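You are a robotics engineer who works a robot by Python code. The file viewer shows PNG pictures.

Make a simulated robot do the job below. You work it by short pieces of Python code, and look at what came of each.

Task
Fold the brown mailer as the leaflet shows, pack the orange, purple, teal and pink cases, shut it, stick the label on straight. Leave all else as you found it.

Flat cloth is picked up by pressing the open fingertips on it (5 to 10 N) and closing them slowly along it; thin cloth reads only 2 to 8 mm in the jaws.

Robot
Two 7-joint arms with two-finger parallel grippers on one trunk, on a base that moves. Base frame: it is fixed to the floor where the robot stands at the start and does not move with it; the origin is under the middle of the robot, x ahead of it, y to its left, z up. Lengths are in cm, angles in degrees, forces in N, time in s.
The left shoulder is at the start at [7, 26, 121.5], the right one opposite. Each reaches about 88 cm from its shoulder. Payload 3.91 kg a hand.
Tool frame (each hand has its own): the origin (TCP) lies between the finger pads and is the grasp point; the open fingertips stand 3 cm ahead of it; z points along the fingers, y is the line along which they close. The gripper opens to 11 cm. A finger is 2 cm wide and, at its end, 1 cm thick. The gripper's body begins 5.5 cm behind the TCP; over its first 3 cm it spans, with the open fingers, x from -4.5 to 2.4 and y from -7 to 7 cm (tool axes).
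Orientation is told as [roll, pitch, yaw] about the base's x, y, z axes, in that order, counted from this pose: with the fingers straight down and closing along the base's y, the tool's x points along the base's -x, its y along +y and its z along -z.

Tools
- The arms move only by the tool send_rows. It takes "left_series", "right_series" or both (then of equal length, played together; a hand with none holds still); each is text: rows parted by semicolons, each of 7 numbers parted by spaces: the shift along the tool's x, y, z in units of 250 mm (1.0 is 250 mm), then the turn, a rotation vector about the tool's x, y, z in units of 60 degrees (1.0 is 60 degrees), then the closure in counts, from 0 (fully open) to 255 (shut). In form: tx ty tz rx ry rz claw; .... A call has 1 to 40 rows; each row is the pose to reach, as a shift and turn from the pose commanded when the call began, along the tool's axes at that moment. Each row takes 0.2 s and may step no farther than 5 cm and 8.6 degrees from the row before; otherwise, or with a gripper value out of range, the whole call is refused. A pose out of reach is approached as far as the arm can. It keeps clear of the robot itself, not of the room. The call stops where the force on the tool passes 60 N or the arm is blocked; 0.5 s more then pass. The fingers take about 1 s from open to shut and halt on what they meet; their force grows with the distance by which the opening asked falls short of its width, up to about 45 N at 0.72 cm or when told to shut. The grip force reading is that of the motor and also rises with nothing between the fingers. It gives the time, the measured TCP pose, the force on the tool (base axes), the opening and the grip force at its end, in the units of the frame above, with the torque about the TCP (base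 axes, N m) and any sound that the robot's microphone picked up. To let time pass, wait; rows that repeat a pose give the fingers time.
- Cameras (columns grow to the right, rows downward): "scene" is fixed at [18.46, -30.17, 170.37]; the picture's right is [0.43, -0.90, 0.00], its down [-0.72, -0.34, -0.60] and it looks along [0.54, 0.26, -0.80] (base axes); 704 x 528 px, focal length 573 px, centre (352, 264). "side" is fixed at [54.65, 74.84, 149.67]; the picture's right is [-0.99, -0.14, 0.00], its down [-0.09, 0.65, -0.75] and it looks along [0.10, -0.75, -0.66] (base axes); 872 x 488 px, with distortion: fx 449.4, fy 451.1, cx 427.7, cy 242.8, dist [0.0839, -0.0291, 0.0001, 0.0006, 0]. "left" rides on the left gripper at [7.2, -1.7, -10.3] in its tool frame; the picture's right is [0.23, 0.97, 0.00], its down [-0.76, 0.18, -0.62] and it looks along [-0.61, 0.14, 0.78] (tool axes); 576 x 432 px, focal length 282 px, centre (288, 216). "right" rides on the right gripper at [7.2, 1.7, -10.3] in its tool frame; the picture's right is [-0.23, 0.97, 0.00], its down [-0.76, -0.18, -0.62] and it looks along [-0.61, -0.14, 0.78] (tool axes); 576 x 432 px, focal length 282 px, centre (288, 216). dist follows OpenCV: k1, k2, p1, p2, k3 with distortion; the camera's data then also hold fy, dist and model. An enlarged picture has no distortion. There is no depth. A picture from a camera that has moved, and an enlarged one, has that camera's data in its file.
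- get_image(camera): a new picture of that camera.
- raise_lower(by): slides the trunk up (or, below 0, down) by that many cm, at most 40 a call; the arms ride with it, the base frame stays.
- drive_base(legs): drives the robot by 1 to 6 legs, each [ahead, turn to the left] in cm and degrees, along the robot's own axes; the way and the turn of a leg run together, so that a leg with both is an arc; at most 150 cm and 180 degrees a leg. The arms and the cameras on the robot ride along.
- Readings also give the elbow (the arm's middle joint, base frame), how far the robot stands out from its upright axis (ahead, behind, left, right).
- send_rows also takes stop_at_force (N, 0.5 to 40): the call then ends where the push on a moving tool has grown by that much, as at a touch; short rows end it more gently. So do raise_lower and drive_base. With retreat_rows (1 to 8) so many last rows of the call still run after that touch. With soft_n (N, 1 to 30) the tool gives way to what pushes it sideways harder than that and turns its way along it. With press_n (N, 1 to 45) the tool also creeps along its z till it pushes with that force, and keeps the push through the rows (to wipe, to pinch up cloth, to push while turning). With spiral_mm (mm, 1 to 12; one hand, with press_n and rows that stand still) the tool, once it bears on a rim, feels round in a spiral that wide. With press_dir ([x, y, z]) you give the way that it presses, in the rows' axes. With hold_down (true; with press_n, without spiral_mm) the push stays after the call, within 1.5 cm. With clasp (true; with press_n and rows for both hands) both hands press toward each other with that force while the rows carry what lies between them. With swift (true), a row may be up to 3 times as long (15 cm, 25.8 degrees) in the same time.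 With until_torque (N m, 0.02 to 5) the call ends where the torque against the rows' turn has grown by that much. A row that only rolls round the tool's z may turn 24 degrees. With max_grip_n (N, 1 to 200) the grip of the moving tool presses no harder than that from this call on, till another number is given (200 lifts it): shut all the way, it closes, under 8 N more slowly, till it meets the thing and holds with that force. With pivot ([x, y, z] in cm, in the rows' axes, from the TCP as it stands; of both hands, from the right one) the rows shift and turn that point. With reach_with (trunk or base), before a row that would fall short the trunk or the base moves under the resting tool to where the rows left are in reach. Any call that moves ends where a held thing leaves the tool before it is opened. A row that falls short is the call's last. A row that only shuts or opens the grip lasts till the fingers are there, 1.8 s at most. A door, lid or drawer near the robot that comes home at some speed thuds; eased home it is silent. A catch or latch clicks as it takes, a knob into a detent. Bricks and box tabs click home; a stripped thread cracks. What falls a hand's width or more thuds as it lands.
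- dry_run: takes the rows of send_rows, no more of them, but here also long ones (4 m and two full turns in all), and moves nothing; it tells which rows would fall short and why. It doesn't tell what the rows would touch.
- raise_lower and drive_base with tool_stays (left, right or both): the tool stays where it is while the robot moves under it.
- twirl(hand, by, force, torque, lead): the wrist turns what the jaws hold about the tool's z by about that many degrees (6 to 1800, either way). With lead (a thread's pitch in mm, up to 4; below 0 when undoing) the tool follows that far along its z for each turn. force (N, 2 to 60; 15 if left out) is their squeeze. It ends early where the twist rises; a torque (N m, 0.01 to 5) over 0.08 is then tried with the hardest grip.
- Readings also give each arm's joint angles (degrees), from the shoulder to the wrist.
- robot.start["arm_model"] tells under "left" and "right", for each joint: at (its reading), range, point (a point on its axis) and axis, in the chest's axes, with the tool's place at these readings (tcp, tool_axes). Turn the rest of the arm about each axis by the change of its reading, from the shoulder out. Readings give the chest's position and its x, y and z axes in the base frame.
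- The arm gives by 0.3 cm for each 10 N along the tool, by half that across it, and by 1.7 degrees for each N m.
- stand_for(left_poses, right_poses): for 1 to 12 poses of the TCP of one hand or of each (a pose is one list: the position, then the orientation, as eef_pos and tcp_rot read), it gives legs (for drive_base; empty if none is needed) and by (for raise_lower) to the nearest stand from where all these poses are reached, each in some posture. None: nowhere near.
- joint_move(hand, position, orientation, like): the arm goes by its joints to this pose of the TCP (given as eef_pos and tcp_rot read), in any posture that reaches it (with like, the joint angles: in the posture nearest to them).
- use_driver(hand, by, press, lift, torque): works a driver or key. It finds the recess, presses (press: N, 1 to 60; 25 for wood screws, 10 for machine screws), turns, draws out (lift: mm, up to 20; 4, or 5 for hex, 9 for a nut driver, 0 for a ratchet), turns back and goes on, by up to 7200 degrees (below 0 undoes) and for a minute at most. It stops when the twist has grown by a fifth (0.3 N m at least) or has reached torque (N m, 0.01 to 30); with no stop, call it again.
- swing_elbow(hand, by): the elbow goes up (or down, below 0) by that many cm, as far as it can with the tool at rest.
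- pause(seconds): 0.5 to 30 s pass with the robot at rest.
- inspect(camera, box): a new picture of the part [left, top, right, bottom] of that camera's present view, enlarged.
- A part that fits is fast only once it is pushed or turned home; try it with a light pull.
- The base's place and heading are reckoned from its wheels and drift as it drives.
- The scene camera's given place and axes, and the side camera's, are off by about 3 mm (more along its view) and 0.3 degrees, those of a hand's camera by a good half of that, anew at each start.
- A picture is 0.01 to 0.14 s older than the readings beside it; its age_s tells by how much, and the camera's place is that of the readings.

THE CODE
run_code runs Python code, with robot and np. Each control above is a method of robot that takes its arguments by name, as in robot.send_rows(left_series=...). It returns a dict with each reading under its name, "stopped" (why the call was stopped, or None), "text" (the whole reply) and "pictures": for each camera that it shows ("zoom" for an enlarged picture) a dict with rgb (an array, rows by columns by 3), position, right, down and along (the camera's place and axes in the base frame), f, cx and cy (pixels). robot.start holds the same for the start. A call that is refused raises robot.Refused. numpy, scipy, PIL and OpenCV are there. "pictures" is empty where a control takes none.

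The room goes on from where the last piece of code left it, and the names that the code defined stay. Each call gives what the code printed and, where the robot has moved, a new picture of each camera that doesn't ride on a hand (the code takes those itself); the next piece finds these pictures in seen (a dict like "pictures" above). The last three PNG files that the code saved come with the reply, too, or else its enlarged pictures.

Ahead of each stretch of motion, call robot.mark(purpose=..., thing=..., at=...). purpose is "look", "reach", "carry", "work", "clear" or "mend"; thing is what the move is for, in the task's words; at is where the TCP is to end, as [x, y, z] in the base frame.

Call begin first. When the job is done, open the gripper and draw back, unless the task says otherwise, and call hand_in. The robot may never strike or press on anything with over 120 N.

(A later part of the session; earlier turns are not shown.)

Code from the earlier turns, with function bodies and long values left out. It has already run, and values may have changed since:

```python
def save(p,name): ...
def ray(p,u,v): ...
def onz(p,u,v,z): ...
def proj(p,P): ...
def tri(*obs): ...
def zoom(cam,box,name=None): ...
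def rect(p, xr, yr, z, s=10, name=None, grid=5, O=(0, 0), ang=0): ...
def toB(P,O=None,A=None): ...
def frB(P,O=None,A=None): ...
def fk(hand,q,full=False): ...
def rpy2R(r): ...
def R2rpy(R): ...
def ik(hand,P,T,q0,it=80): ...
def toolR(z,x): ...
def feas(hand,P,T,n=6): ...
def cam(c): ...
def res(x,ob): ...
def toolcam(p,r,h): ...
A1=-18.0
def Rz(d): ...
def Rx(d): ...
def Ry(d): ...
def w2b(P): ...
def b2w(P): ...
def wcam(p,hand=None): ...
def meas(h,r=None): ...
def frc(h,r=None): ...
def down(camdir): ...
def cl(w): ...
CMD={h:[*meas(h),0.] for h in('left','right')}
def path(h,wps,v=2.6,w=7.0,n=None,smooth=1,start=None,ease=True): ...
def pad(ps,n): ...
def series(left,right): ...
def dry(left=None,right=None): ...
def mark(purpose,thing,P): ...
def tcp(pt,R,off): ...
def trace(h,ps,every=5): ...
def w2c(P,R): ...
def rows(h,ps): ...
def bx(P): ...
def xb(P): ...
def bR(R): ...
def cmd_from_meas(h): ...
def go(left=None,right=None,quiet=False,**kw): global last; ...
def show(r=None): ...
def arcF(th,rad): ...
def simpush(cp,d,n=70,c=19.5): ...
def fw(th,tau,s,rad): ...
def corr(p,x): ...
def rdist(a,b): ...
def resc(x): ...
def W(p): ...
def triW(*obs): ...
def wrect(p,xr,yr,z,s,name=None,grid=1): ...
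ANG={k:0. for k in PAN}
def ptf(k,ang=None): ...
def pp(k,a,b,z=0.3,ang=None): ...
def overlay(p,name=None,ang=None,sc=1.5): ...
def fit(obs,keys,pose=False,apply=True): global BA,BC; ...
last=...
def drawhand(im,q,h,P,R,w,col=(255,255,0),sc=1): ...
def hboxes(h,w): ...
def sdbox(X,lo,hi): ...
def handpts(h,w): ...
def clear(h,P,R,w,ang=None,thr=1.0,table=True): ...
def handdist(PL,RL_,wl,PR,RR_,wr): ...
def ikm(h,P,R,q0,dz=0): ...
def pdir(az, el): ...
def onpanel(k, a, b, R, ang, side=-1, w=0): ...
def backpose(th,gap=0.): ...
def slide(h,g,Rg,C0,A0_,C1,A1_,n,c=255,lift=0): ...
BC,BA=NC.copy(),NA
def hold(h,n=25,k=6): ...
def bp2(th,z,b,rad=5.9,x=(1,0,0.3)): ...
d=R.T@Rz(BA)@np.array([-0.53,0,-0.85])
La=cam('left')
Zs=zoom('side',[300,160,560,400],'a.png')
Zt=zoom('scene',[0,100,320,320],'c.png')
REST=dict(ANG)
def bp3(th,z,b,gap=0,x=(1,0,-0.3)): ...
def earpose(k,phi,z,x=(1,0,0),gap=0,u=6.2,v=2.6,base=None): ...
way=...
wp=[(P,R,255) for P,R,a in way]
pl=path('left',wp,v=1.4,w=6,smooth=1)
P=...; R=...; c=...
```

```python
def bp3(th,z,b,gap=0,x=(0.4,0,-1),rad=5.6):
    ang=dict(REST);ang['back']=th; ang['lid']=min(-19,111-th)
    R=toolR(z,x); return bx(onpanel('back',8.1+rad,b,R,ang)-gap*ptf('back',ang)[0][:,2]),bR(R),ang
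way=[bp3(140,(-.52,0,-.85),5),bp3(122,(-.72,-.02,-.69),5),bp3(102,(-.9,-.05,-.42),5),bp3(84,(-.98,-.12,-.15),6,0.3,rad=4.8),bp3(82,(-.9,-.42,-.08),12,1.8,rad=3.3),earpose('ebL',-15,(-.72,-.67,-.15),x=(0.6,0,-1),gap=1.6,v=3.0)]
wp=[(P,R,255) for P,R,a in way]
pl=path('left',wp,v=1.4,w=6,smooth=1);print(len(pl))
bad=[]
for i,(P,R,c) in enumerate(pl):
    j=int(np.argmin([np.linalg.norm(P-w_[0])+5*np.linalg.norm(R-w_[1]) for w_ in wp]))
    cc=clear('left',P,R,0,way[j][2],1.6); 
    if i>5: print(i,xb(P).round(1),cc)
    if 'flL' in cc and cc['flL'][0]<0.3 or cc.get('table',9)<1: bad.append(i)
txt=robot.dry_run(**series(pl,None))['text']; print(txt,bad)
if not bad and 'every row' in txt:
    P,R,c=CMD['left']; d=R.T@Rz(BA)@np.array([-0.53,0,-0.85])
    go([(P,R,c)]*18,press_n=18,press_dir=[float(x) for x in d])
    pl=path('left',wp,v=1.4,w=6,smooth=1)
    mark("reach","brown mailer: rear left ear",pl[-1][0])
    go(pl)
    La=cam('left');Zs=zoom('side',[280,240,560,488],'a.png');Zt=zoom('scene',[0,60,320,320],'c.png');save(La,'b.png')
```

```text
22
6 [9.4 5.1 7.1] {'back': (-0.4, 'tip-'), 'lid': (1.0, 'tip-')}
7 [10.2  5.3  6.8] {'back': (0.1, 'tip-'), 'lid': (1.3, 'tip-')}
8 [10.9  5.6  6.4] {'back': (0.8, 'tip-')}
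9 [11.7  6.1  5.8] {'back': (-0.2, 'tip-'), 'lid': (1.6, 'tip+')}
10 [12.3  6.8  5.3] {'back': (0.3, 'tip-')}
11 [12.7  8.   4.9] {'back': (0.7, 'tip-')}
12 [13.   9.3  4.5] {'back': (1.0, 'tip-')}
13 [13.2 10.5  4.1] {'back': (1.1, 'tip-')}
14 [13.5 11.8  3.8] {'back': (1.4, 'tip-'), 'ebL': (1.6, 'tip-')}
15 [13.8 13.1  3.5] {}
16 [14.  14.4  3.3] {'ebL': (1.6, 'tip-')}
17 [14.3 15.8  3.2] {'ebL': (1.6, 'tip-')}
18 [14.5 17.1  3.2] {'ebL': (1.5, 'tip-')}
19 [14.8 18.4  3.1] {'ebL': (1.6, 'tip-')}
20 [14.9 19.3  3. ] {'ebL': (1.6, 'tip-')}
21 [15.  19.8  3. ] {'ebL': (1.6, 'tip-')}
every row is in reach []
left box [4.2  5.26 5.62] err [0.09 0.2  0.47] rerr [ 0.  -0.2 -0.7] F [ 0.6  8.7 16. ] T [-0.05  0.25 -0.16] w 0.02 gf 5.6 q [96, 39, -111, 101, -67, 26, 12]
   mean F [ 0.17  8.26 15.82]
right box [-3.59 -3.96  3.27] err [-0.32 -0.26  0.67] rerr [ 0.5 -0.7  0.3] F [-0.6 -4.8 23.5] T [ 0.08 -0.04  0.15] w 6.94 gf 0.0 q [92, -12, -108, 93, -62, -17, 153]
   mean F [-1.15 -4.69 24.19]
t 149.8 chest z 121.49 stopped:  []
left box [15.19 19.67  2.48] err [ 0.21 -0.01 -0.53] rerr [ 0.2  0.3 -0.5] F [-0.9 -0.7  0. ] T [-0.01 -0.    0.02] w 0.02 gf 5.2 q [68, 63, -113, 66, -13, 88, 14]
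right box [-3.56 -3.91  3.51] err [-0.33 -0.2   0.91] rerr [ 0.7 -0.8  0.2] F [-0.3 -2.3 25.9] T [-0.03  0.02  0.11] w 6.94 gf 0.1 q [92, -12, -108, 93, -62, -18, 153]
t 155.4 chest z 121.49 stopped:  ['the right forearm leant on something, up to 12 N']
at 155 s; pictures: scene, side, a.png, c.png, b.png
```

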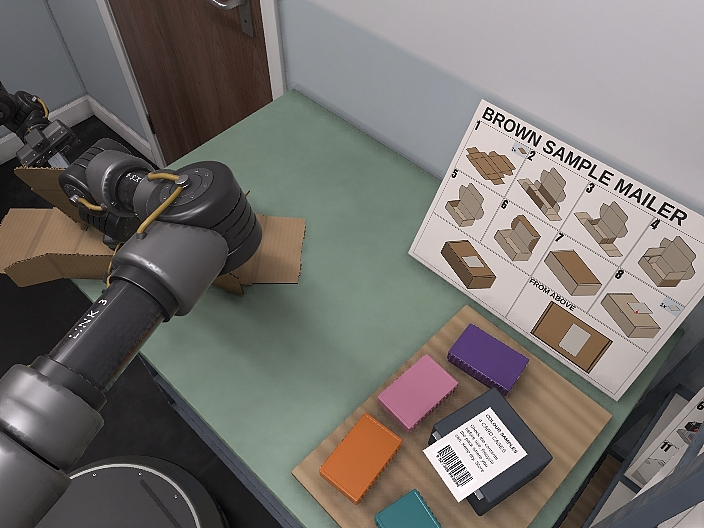

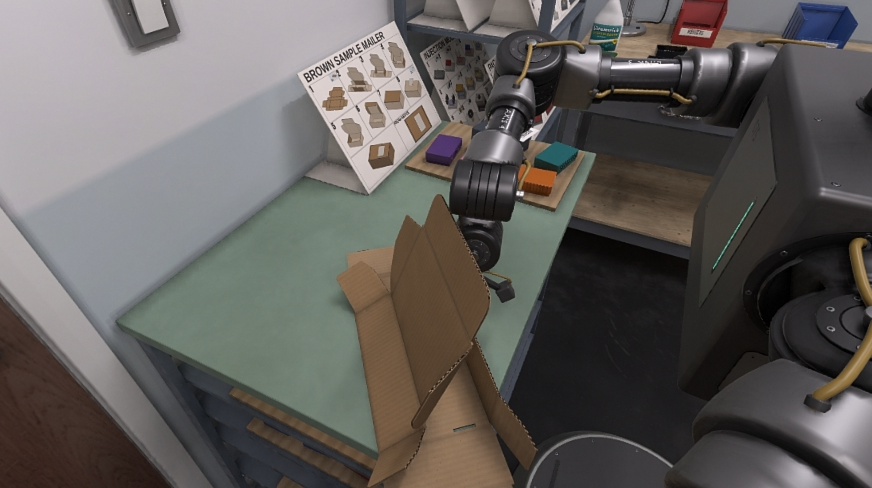

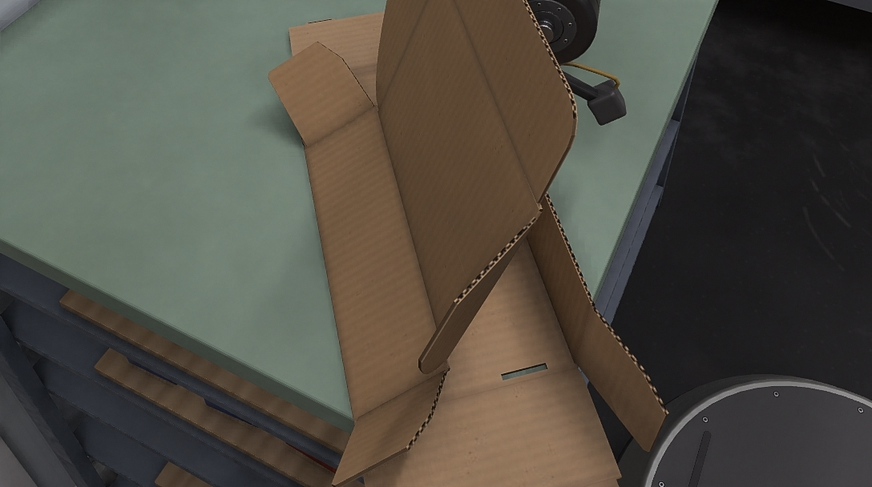

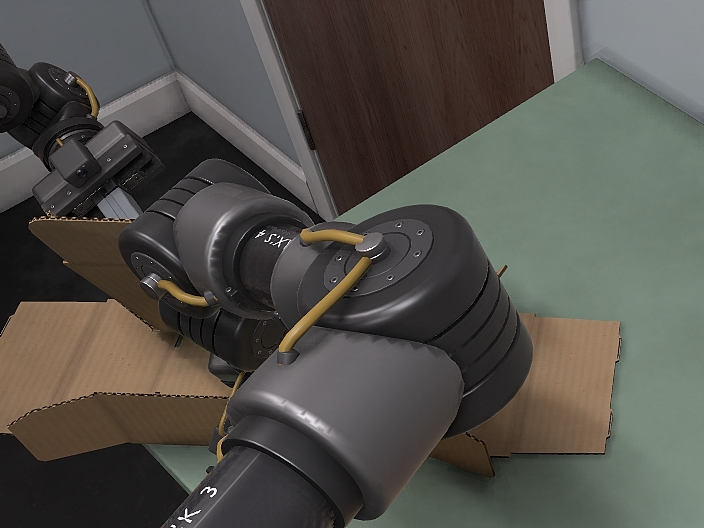

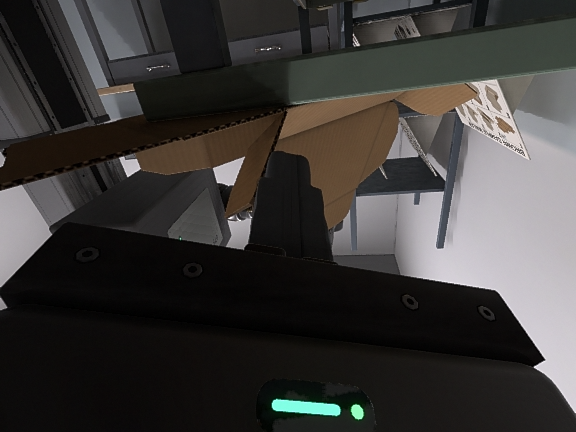

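```python
Zs=zoom('side',[400,150,540,350],'a.png');Zt=zoom('scene',[0,130,160,260],'b.png'); Zs2=zoom('side',[320,240,520,488])
ANG.update(back=155,lid=-45,flL=-55,ebL=-55,ebR=-55)
overlay(Zs2,'c.png',sc=1)
q=np.array(last['right_joint angles']);P,T,pts,axs=fk('right',q,True)
Ca=np.array(last['chest axes']);Cp=np.array(last['chest position'])
print([xb(b2w(Cp+Ca.T@p)).round(1) for p in pts[3:]],[(Rz(-BA-A1)@Ca.T@a).round(2) for a in axs[4:6]])
print(pp('tuck',39.1,0),pp('lid',31.9,0))
```

```text
[array([-24. , -23.1,  36. ]), array([-11.2,  -4.9,  28.8]), array([-10.5,  -3.8,  21.1]), array([-8.5, -3.8, 16. ])] [array([ 0.89, -0.45,  0.02]), array([0.44, 0.88, 0.16])]
[-6.99803733  0.         25.26308923] [-4.53549229  0.         18.49730236]
at 155 s; pictures: a.png, b.png, c.png
```

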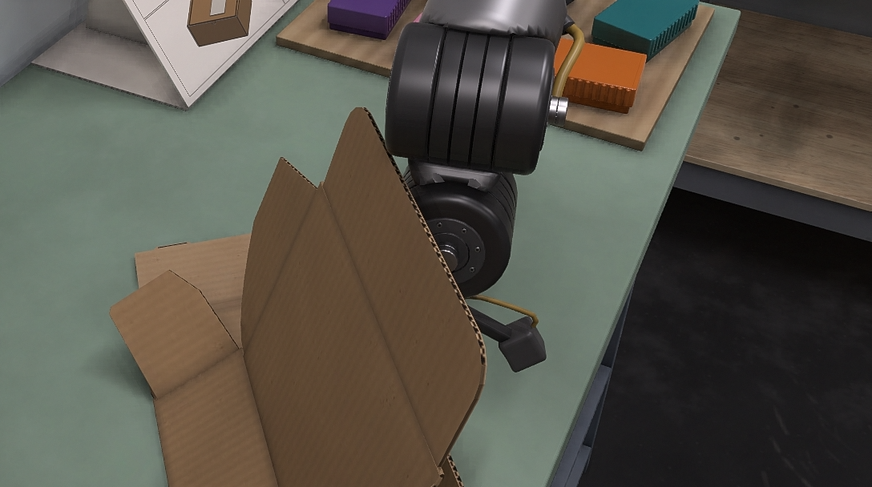

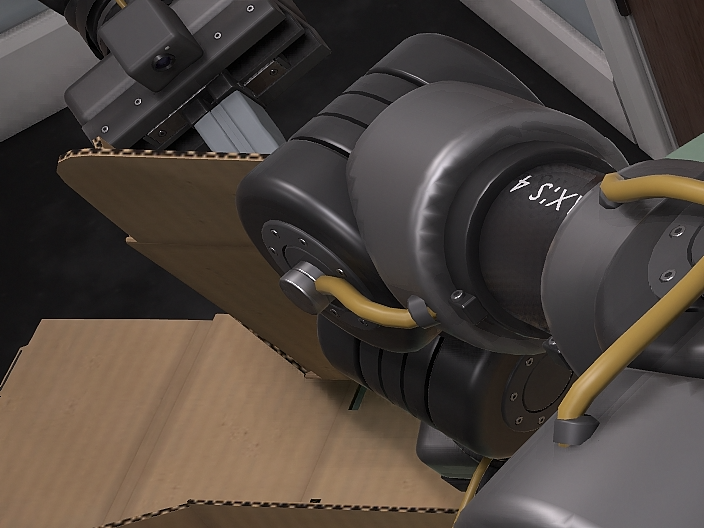

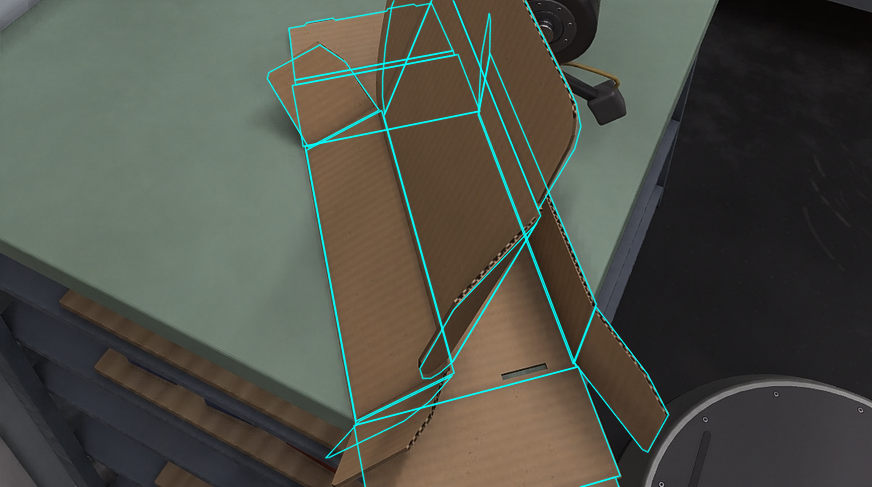

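```python
CMD['left'][0]=0.5*(CMD['left'][0]+meas('left')[0])
P,R,c=CMD['right']; Pm=meas('right')[0]
pr=path('right',[(Pm+[0,0,0.3],None,None,0.5),(Pm+[0,0,3.0],None,None,0.3)],smooth=0)
mark("mend","brown mailer: free the lid from the wrist",pr[-1][0])
go(None,pr)
La=cam('left');Zs=zoom('side',[250,200,560,488],'a.png');Zt=zoom('scene',[0,60,320,320],'c.png');save(La,'b.png')
```

```text
left box [15.63 19.58  2.27] err [ 0.49  0.22 -0.48] rerr [ 0.1  0.4 -0.4] F [-0.2  0.8 -1. ] T [-0.   -0.02  0.03] w 0.02 gf 5.4 q [68, 63, -113, 66, -13, 88, 14]
right box [-3.83 -3.97  6.04] err [-0.16 -0.22 -0.47] rerr [ 0.2 -0.4 -0. ] F [ 0.9 -0.4 -0.1] T [-0.01 -0.   -0.01] w 6.95 gf 0.1 q [95, -11, -105, 96, -66, -15, 156]
t 158.5 chest z 121.34 stopped:  ['the right forearm leant on something, up to 12 N']
at 159 s; pictures: scene, side, a.png, c.png, b.png
```

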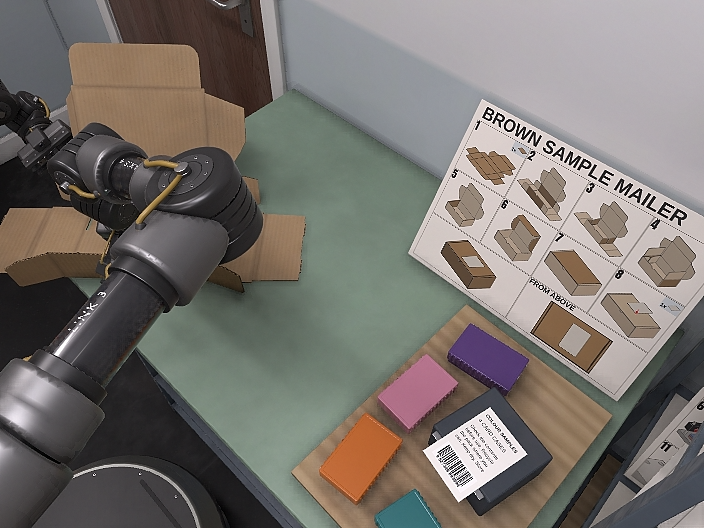

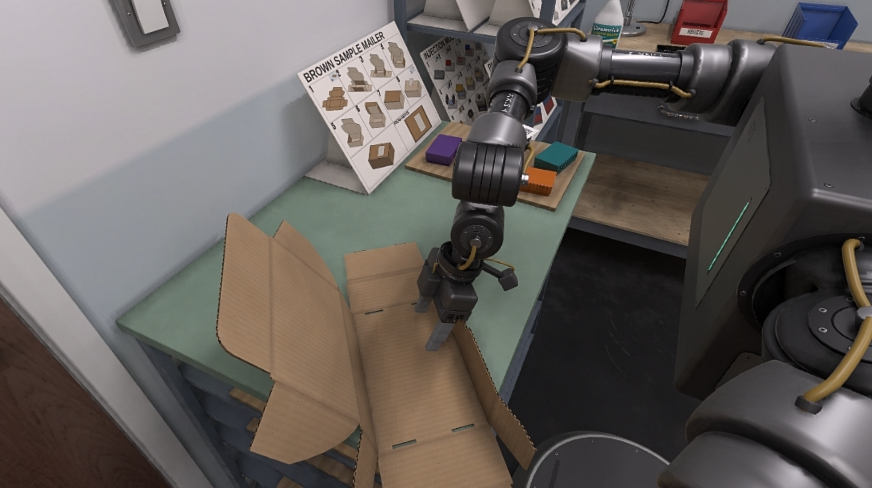

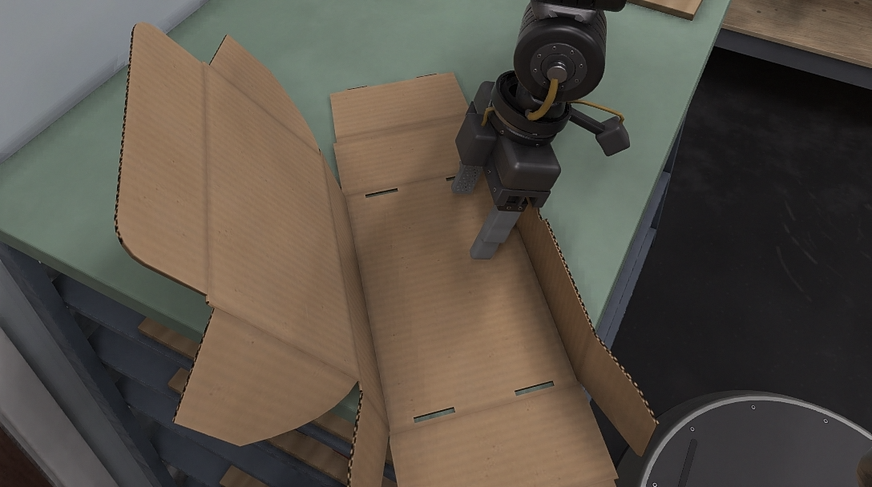

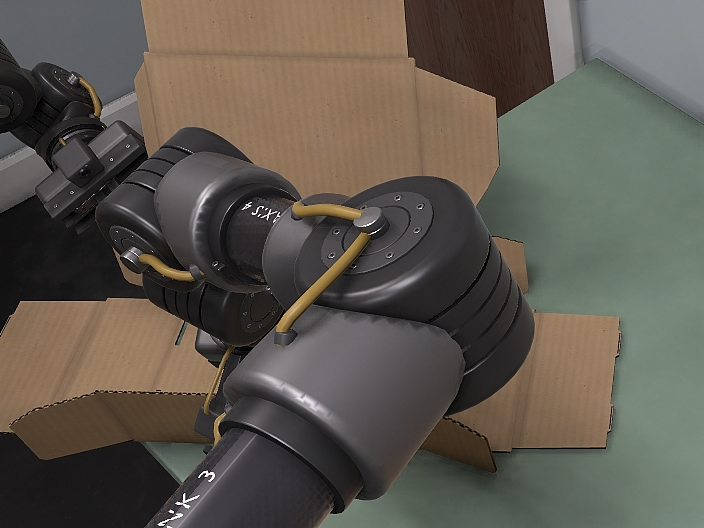

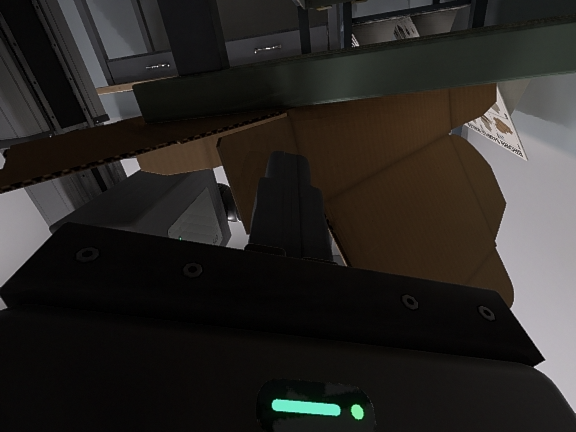

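```python
ANG.update(back=82,lid=-25,flL=-55,ebL=-20,ebR=-20,tuck=0)
fit([(Zs,'floor',(-6,12.12),(553,383)),(Zs,'floor',(6,12.12),(415,419)),(Zs,'floor',(6,-12.12),(366,196)),(Zs,'inR',(7.55,-28.85),(331,94)),(Zt,'inR',(7.55,-28.85),(619,316)),(Zt,'inR',(-7.55,-28.85),(606,446)),
(Zs,'lid',(31.9,-11.75,0.3),(207,65)),(Zs,'lid',(31.9,11.75,0.3),(207,300)),(Zt,'lid',(31.9,11.75,0.3),(144,53)),(Zt,'lid',(31.9,-11.75,0.3),(415,58)),(Zs,'back',(15.9,12.2),(360,383)),(Zs,'back',(15.9,-12.2),(321,151)),
(Zs,'flL',(28.8,18.7),(177,421)),(Zs,'flL',(22.8,18.7),(239,445)),(Zs,'flR',(28.8,-18.7),(227,35)),(Zt,'flR',(28.8,-18.7),(496,98)),(Zt,'ebR',(14.05,-20.2),(524,243)),(Zt,'efR',(-8.8,-20.2,0.18),(495,471)),(Zs,'front',(-15.9,12.5,0.18),(597,337)),(Zs,'efL',(-14.05,20.2,0.18),(657,424)),(La,'ebL',(14.05,20.2,0.05),(219,213)),(La,'ebL',(8.8,20.2,0.05),(218,140))],['back','lid','flL','flR','ebR','ebL','front','efL','efR'],True)
overlay(Zs,'a.png',sc=1);overlay(La,'b.png')
```

```text
{'back': np.float64(78.65), 'lid': np.float64(-18.52), 'flL': np.float64(-55.28), 'flR': np.float64(-1.15), 'ebR': np.float64(-21.77), 'ebL': np.float64(-5.09), 'front': np.float64(84.93), 'efL': np.float64(-17.87), 'efR': np.float64(-19.57), 'a': np.float64(-7.2), 'b': np.float64(17.13), 'rot': np.float64(41.51)} res [0.1  0.04 0.04 0.07 0.17 0.09 0.39 0.19 0.09 0.14 0.31 0.23 0.23 0.11
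 0.12 0.16 0.07 0.14 0.57 0.02 1.4  1.01]
at 159 s; pictures: a.png, b.png
```

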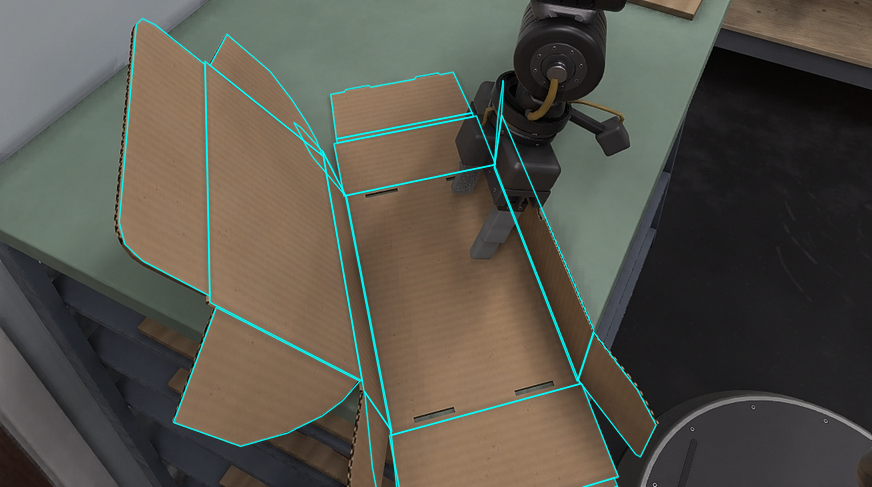

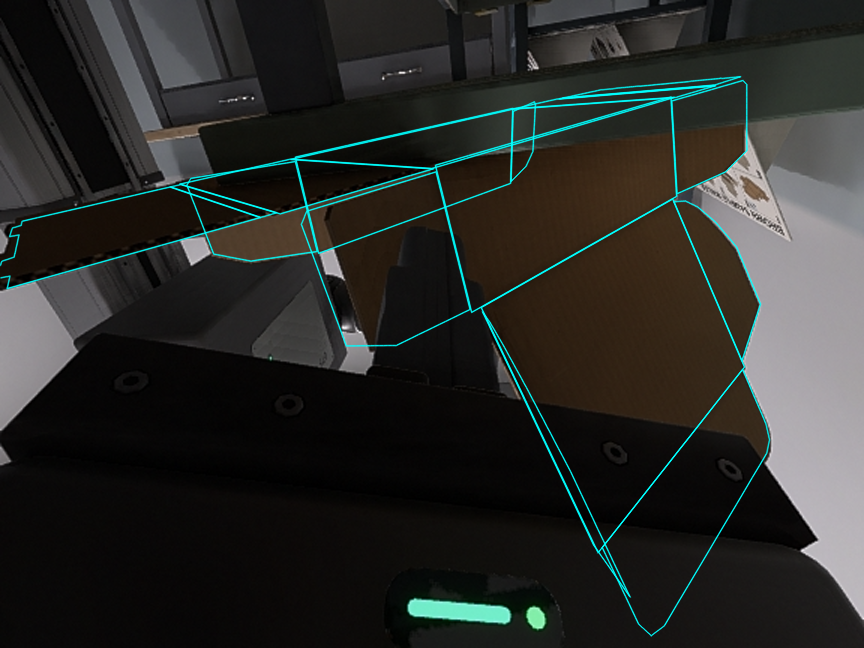

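```python
ANG['ebL']=-21; REST=dict(ANG)
zE=(0,-.53,-.85)
wayB=[earpose('ebL',-21,(-.62,-.72,-.3),x=(0.7,0,-0.7),gap=0.3),earpose('ebL',8,(-.38,-.75,-.55),x=(1,0,-.35)),earpose('ebL',35,(-.18,-.66,-.73),x=(1,0,-.1))]+[earpose('ebL',p,zE) for p in(60,85,110,130,150)]
for P,R,a in wayB: print(xb(P).round(1),clear('left',P,R,0,a,1.5))
Rh=bR(Ry(-11)@down(180)); Ph=tcp(bx((-1.8,-4.5,0.5)),Rh,(0,0,3))
B2=dict(REST,ebL=75)
wayF=[earpose('efL',-18,(.33,-.33,-.88),gap=0.8,base=B2,v=2.2),earpose('efL',10,(.15,-.35,-.92),base=B2,v=2.2)]+[earpose('efL',p,(0,-.4,-.92),base=B2,v=2.2) for p in(35,60,85,110,130,150)]
for P,R,a in wayF: print(xb(P).round(1),clear('left',P,R,0,a,1.5),handdist(P,R,0,Ph,Rh,7))
print(handdist(*wayB[-1][:2],0,Ph,Rh,7))
for dz in(0,10,16):
    q=np.array(last['left_joint angles']); print('dz',dz)
    for P,R,a in wayB[::3]+wayB[-1:]+wayF[::2]+wayF[-1:]:
        q,ok,m=ikm('left',P,R,q,dz); print('  ',ok,round(m),q.round())
    print('  hold',ikm('right',Ph,Rh,last['right_joint angles'],dz))
```

```text
[14.3 19.9  2.9] {'ebL': (0.4, 'tip-')}
[10.  21.1  4.3] {'ebL': (0.0, 'tip+')}
[ 6.8 20.4  5.4] {'ebL': (0.0, 'tip+')}
[ 4.  18.4  6.2] {'ebL': (0.1, 'tip+')}
[ 2.6 15.7  6.5] {'ebL': (0.0, 'tip+')}
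[ 2.5 13.1  6.5] {'ebL': (0.1, 'tip+')}
[ 3.1 11.2  6.4] {'ebL': (0.2, 'tip+')}
[4.5 9.4 6.1] {'ebL': (0.1, 'tip+')}
[-13.2  18.8   4.7] {'efL': (0.8, 'tip-')} 15.6
[-8.9 19.9  5.1] {'efL': (0.0, 'tip+')} 15.5
[-5.9 19.7  5.4] {'efL': (0.1, 'tip+')} 15.4
[-3.6 18.   5.6] {'efL': (0.1, 'tip+')} 13.8
[-2.2 15.3  5.7] {'efL': (-0.0, 'tip+')} 11.1
[-2.1 12.8  5.7] {'efL': (-0.1, 'tip+')} 8.6
[-2.7 10.8  5.6] {'efL': (0.1, 'tip+')} 6.6
[-4.   9.1  5.5] {'efL': (0.1, 'tip+')} 4.8
7.4
dz 0
   True 46 [ 64.  71. -96.  78. -36.  69. -10.]
   True 5 [ 73.  84. -89. 139. -47. -15.  -2.]
   True 7 [  87.   69. -103.  137.  -47.  -21.    9.]
   True 11 [  87.   66. -103.  133.  -47.  -19.    9.]
   False 0 [ 103.  -15. -147.  144.  -55.  -32.  103.]
   False 0 [ 112.   68. -147.  144.  -33.  -19.    5.]
   False 0 [ 115.   57. -147.  144.  -32.  -25.   17.]
   False 0 [ 114.   43. -147.  144.  -29.  -31.   27.]
   False 0 [ 114.   37. -147.  144.  -27.  -33.   32.]
  hold (array([  93.05453797,  -15.47547216, -107.12395663,   80.38722034,
        -66.40976464,   -3.14189043,  144.82222253]), True, 7.524527835320649)
dz 10
   True 40 [  54.   60. -100.   61.  -26.   75.  -14.]
   True 16 [ 40.  78. -75. 128. -33. -21. -20.]
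   True 18 [ 57.  67. -88. 126. -37. -27. -10.]
   True 21 [ 58.  64. -88. 123. -38. -25.  -9.]
   False 0 [  65.   29. -147.  144.   -8.  -98.   10.]
   True 2 [ 54.  70. -99. 142. -39. -44.  -4.]
   True 8 [  64.   65. -101.  136.  -44.  -37.    3.]
   True 11 [  70.   56. -105.  133.  -47.  -38.   11.]
   True 11 [  70.   51. -105.  133.  -49.  -40.   16.]
  hold (array([  77.02208812,  -15.7066411 , -106.02104435,   68.95530424,
        -65.75133639,  -14.76255504,  132.18711899]), True, 7.293358902525137)
dz 16
   True 34 [  47.   52. -104.   47.   -9.   81.   -5.]
   True 24 [ 27.  73. -70. 120. -26. -21. -30.]
   True 26 [ 42.  63. -80. 118. -31. -27. -21.]
   True 29 [ 46.  61. -84. 115. -31. -25. -20.]
   True 5 [  34.   46. -101.  139.  -49.  -92.   12.]
   True 12 [ 32.  68. -84. 132. -29. -43. -21.]
   True 17 [ 45.  63. -90. 127. -37. -38. -12.]
   True 20 [ 52.  56. -93. 124. -41. -39.  -4.]
   True 20 [ 55.  52. -97. 124. -41. -41.   0.]
  hold (array([ 64.70784727, -15.48512206, -98.00565475,  57.76231847,
       -65.34051684, -25.27461262, 116.7892408 ]), True, 7.514877935842753)
at 159 s; pictures: none, as the robot has not moved
```

```python
CMD['right'][0]=meas('right')[0]; CMD['left'][0]=meas('left')[0]
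pr=path('right',[(Ph+[0,0,0.45],Rh)],v=0.8,w=3)
pl=path('left',[(*wayB[0][:2],255)],n=len(pr))
mark("reach","brown mailer: floor and rear left ear",Ph)
go(pl,pr,quiet=True)
mark("work","brown mailer: hold the floor down",Ph)
hold('right',25)
pl=path('left',[(P,R,255) for P,R,a in wayB[1:]],v=1.3,w=6,smooth=0);print(len(pl))
txt=robot.dry_run(**series(pl,None))['text']; print(txt)
if 'every row' in txt:
    mark("work","brown mailer: fold in the rear left ear",pl[-1][0])
    go(pl+[pl[-1]]*3); print(Rz(-BA)@frc('left'))
    La=cam('left');overlay(La,'b.png',wayB[-1][2]);Zs=zoom('side',[300,280,560,488],'a.png')
```

```text
left box [13.87 20.06  3.31] err [-0.41 -0.12  0.42] rerr [-0.1  0.2 -0.4] F [ 0.2 -0.3  0.6] T [ 0.   -0.01 -0.01] w 0.02 gf 5.7 q [76, 71, -118, 82, -12, 70, 5]
   mean F [-0.24 -0.06  0.34]
right box [-2.41 -4.47  3.36] err [-0.02 -0.06  0.79] rerr [ 0.5 -0.7 -0.1] F [ 2.9 -0.7 27.1] T [0.02 0.11 0.12] w 6.94 gf 0.1 q [92, -15, -107, 81, -66, -4, 145]
   mean F [ 1.85 -0.79 16.27]
t 162.3 chest z 121.47 stopped:  []
20
every row is in reach
left box [4.05 9.48 6.39] err [-0.36 -0.23  0.26] rerr [ 0.3 -0.1 -0.3] F [-0.4  0.3  0.2] T [-0.01 -0.03 -0.03] w 0.02 gf 5.2 q [93, 66, -111, 134, -44, -20, 9]
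   mean F [-0.59 -0.17  0.28]
right box [-2.41 -4.47  3.36] err [-0.03 -0.07  0.79] rerr [ 0.5 -0.6 -0.1] F [ 2.5 -0.1 25.5] T [0.04 0.06 0.09] w 6.94 gf 0.1 q [92, -15, -107, 81, -66, -4, 145]
   mean F [ 2.85 -0.71 25.01]
t 167.6 chest z 121.47 stopped:  []
[-0.11551795  0.48647261  0.2       ]
at 168 s; pictures: scene, side, b.png, a.png
```

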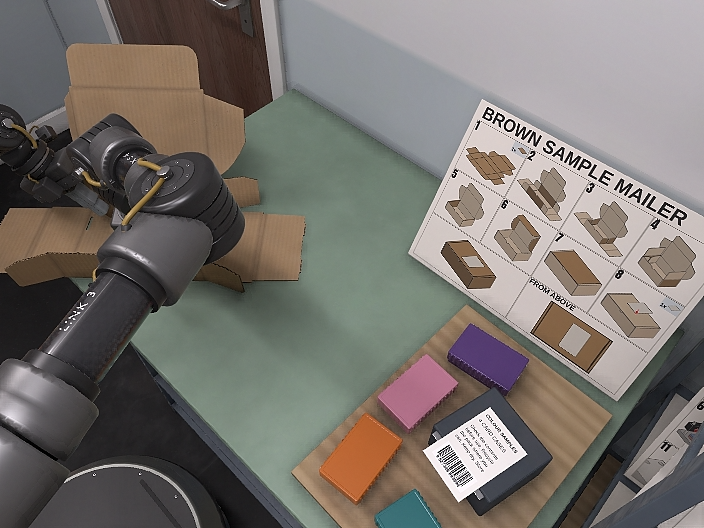

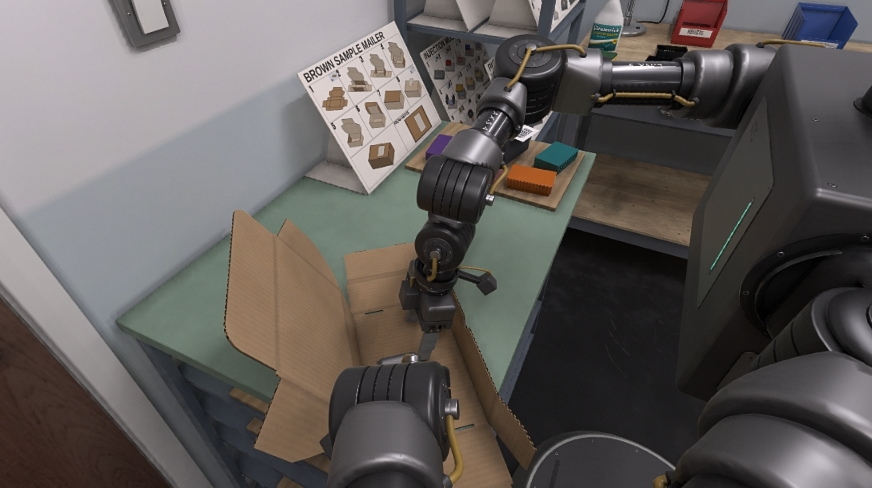

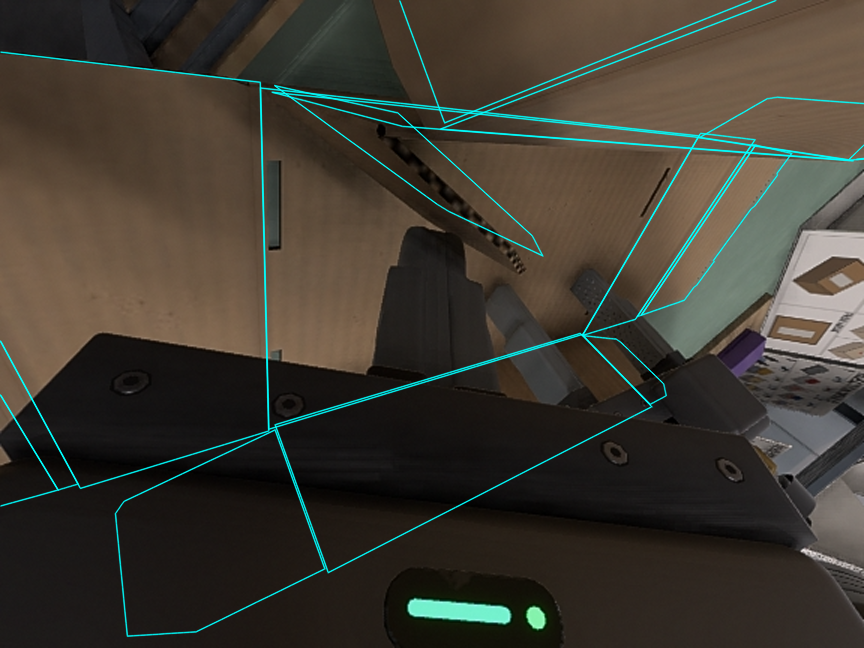

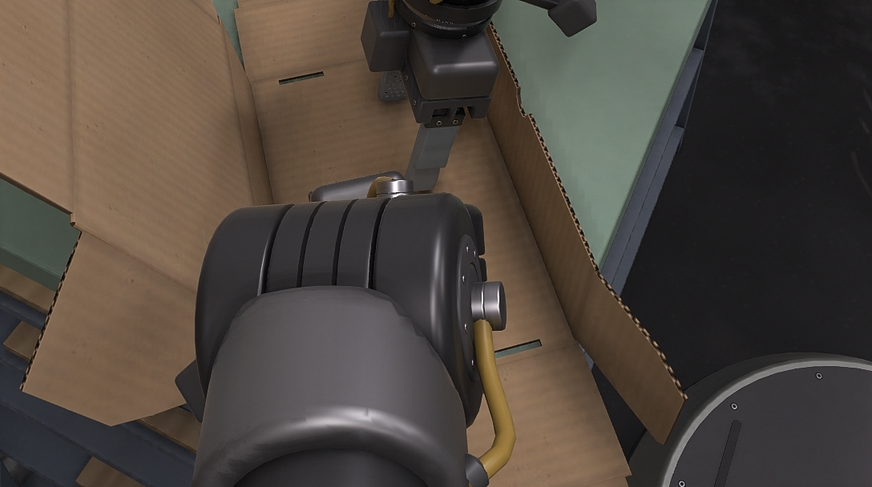

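```python
Ro=bR(toolR((0,-.42,-.9),(1,0,0)))
pl=path('left',[(*earpose('ebL',p,zE,gap=g_)[:2],255) for p,g_ in((125,0),(100,0.2),(80,0.8))]+[(tcp(bx((-2,19.5,3.0)),Ro,(0,0,3)),Ro,255)],v=1.7,w=6,smooth=1)
txt=robot.dry_run(**series(pl,None))['text']; print(txt)
mark("reach","brown mailer: front left ear",pl[-1][0])
go(pl)
La=cam('left');save(La,'b.png')
last=robot.raise_lower(by=16,tool_stays="both"); show()
La=cam('left');overlay(La,'a.png',dict(REST,ebL=75));Zs=zoom('side',[300,280,560,488],'c.png')
```

```text
left hand would fall short: row 8, 9, 10, 11 (row 8: joint 3, 4 at its end (1 is at the shoulder); short by 1.0 cm and 1.0 degrees; the last pose is in reach with the trunk moved by 10.0 cm; with reach_with the robot looks for a place from which the rows are in reach)
left box [ 1.28 18.26  6.62] err [0. 0. 0.] rerr [ 0.3  0.1 -0.2] F [ 0.6 -0.5  0. ] T [-0.02 -0.01  0.  ] w 0.02 gf 5.5 q [92, 80, -112, 144, -46, -20, 3]
right box [-2.41 -4.47  3.36] err [-0.03 -0.07  0.79] rerr [ 0.5 -0.6 -0.1] F [ 2.8 -0.3 24.6] T [-0.    0.1   0.04] w 6.94 gf 0.0 q [92, -15, -107, 80, -66, -5, 145]
t 169.4 chest z 121.77 stopped:  ['left hand out of reach, approached as far as the arm can: row 8 (row 8: joint 4 at its end (1 is at the shoulder); short by 1.4 cm and 2.0 degrees)']
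left box [ 1.25 18.15  6.51] err [ 0.05 -0.1  -0.11] rerr [ 0.2  0.3 -0.4] F [ 0.  -1.  -0.3] T [ 0.01  0.04 -0.01] w 0.02 gf 5.5 q [69, 70, -125, 124, -10, -26, -24]
right box [-2.41 -4.47  3.36] err [-0.02 -0.06  0.79] rerr [ 0.4 -0.4 -0.1] F [ 0.2 -2.8 24.5] T [-0.01  0.22  0.05] w 6.94 gf 0.1 q [75, -20, -121, 62, -53, -9, 133]
t 172.5 chest z 137.39 stopped:  []
at 172 s; pictures: scene, side, b.png, a.png, c.png
```

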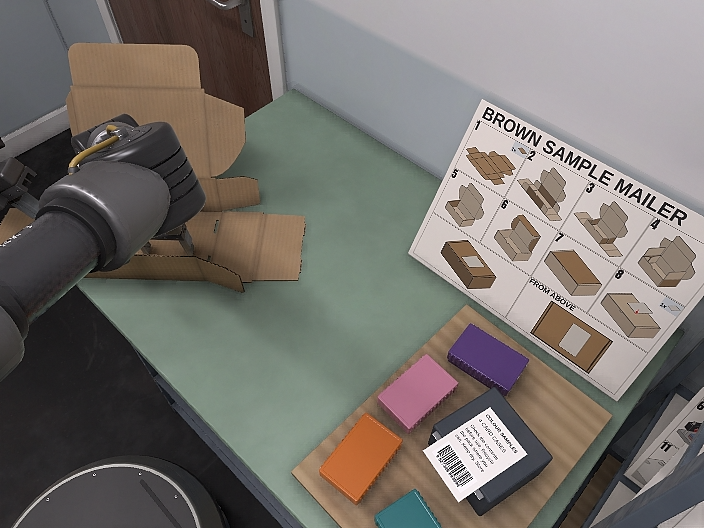

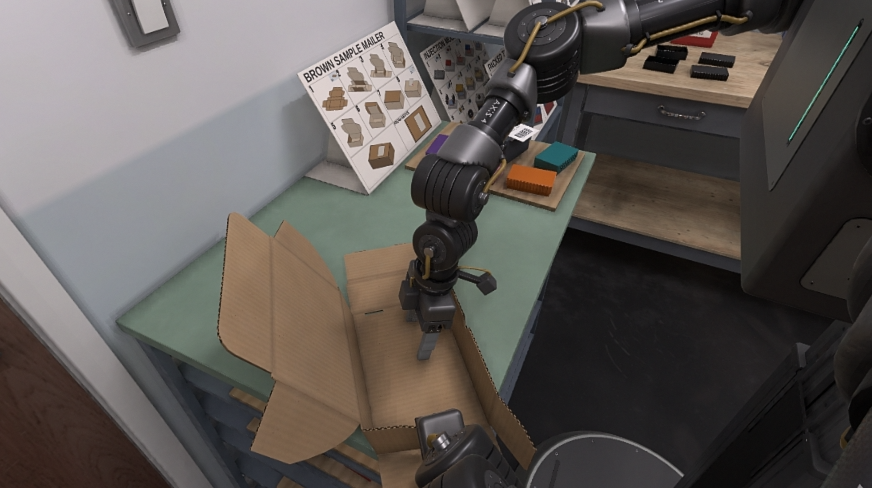

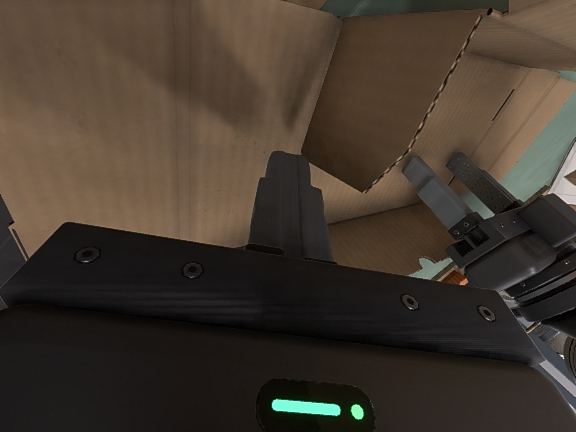

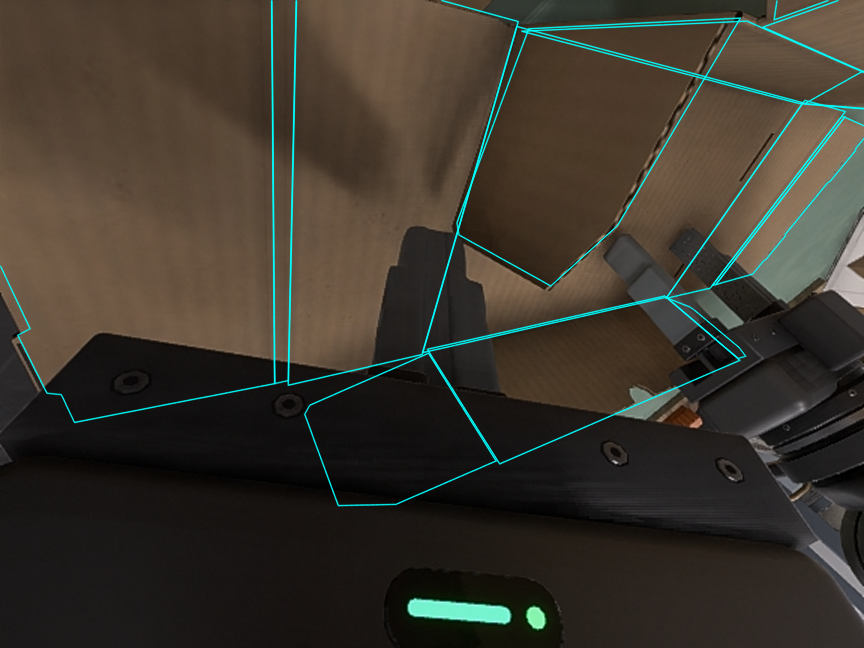

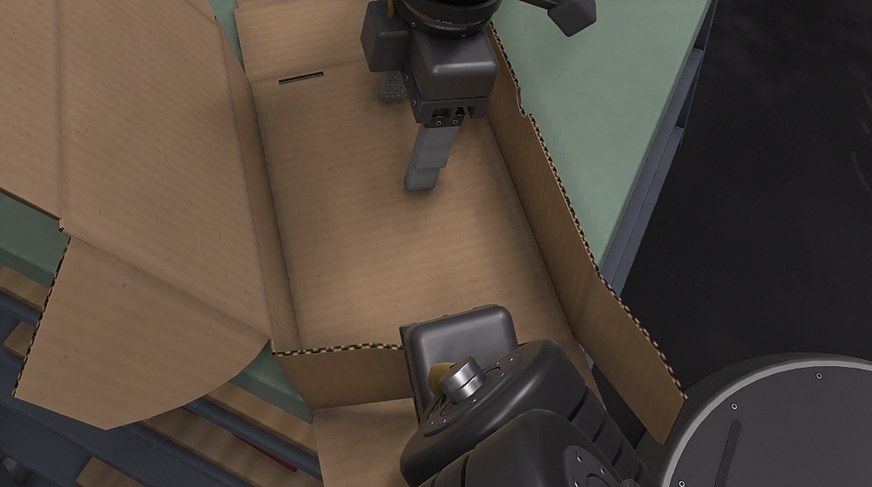

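```python
ANG['ebL']=74; REST=dict(ANG)
def free(tip,z,x=(1,0,0)):
    R=bR(toolR(z,x)); return tcp(bx(tip),R,(0,0,3)),R,REST
def okdry(left=None,right=None):
    t=robot.dry_run(**series(left,right))['text']; ok='every row' in t
    if not ok: print(t)
    return ok
for zA,zB in(((.05,-.62,-.78),(.22,-.6,-.77)),((.05,-.75,-.66),(.25,-.72,-.65)),((.05,-.15,-.99),(.12,-.1,-.99))):
    wayF=[free((-5,22,3),zA),free((-12,22.6,2.6),zB),earpose('efL',-18,zB,gap=0.7,v=2.2,u=6.4),earpose('efL',10,(zB[0]*.6,zB[1],zB[2]),v=2.2)]+[earpose('efL',p,(0,-.55,-.83),v=2.2) for p in(35,60,85,110,130,152)]
    pl=path('left',[(P,R,255) for P,R,a in wayF],v=1.5,w=6,smooth=1)
    print(zB,len(pl),okdry(pl),[clear('left',P,R,0,a,1.0) for P,R,a in wayF[:4]])
    q=np.array(last['left_joint angles'])
    for P,R,a in wayF[:5]:
        q,ok,m=ikm('left',P,R,q); print('  ',ok,round(m),q.round())
```

```text
(0.22, -0.6, -0.77) 30 True [{}, {}, {'efL': (0.6, 'tip-')}, {'efL': (0.1, 'tip+')}]
   True 16 [ 12.  77. -84. 128.  12. -24. -52.]
   True 9 [-21.  63. -69. 135.  40. -35. -87.]
   True 10 [-18.  56. -64. 134.  35. -43. -89.]
   True 12 [ -4.  67. -70. 132.  18. -38. -65.]
   True 14 [ 11.  71. -70. 130. -10. -33. -41.]
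(0.25, -0.72, -0.65) 31 True [{}, {}, {'efL': (0.7, 'tip-')}, {'efL': (0.1, 'tip+')}]
   True 21 [  6.  77. -85. 123.  23. -10. -57.]
   True 15 [-23.  63. -70. 129.  44. -19. -85.]
   True 15 [-18.  57. -69. 129.  41. -26. -86.]
   True 17 [ -8.  67. -73. 127.  29. -22. -70.]
   True 14 [  9.  71. -68. 130. -10. -33. -41.]
(0.12, -0.1, -0.99) 31 True [{}, {}, {'efL': (0.5, 'fin-')}, {'efL': (-0.1, 'fin+')}]
   True 9 [  61.   59. -111.  135.  -55.  -47.   14.]
   True 1 [  70.   20. -144.  143.  -71.  -66.   77.]
   True 6 [  72.   17. -139.  138.  -70.  -58.   74.]
   True 8 [  70.   39. -126.  136.  -61.  -51.   42.]
   True 14 [ 10.  71. -69. 130. -10. -33. -41.]
at 172 s; pictures: scene, side
```

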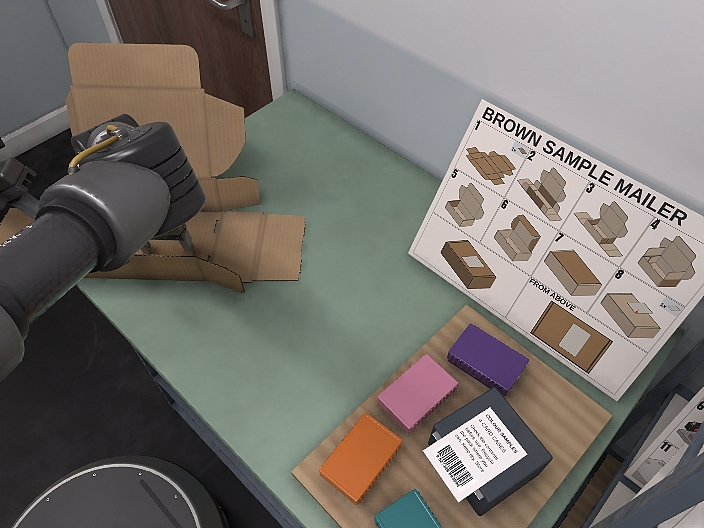

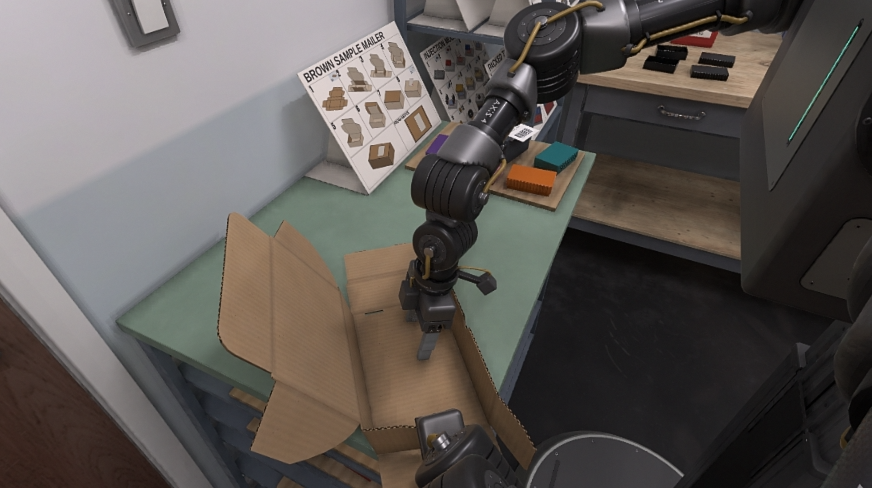

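```python
zA,zB=(.05,-.62,-.78),(.22,-.6,-.77); zF=(0,-.55,-.83)
wayF=[free((-5,22.2,3),zA),free((-12,22.8,2.6),zB),earpose('efL',-18,zB,gap=0.8,v=2.2,u=6.4),earpose('efL',10,(zB[0]*.6,zB[1],zB[2]),v=2.2)]+[earpose('efL',p,zF,v=2.2) for p in(35,60,85,110,130,153)]
pl=path('left',[(P,R,255) for P,R,a in wayF],v=1.5,w=6,smooth=1)
print([clear('left',P,R,0,a,1.0) for P,R,a in wayF[4:]],handdist(*wayF[-1][:2],0,*meas('right'),7))
print(min(clear('left',P,R,0,REST,5).get('efL',(9,))[0] for P,R,c in pl[:12]))
mark("work","brown mailer: fold in the front left ear",pl[-1][0])
go(pl+[pl[-1]]*3)
La=cam('left');overlay(La,'a.png',wayF[-1][2])
```

```text
[{'efL': (0.0, 'tip+')}, {'efL': (0.1, 'tip+')}, {'efL': (-0.1, 'tip+')}, {'efL': (0.0, 'tip+')}, {'efL': (0.1, 'tip+')}, {'efL': (0.1, 'tip+')}] 6.3
1.8
left box [-4.44  9.13  5.11] err [ 0.   -0.21 -0.14] rerr [ 0.2 -0.1 -0.1] F [0.3 0.8 0.8] T [-0.01  0.01 -0.01] w 0.02 gf 5.6 q [59, 55, -117, 124, -7, -39, -20]
   mean F [-0.44  0.46  0.29]
right box [-2.39 -4.46  3.36] err [-0.01 -0.05  0.79] rerr [ 0.3 -0.4 -0.1] F [-0.6 -2.4 23.7] T [-0.05  0.14  0.06] w 6.94 gf 0.1 q [75, -20, -121, 62, -53, -9, 133]
   mean F [-0.41 -2.78 24.45]
t 179.2 chest z 137.57 stopped:  []
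at 179 s; pictures: scene, side, a.png
```

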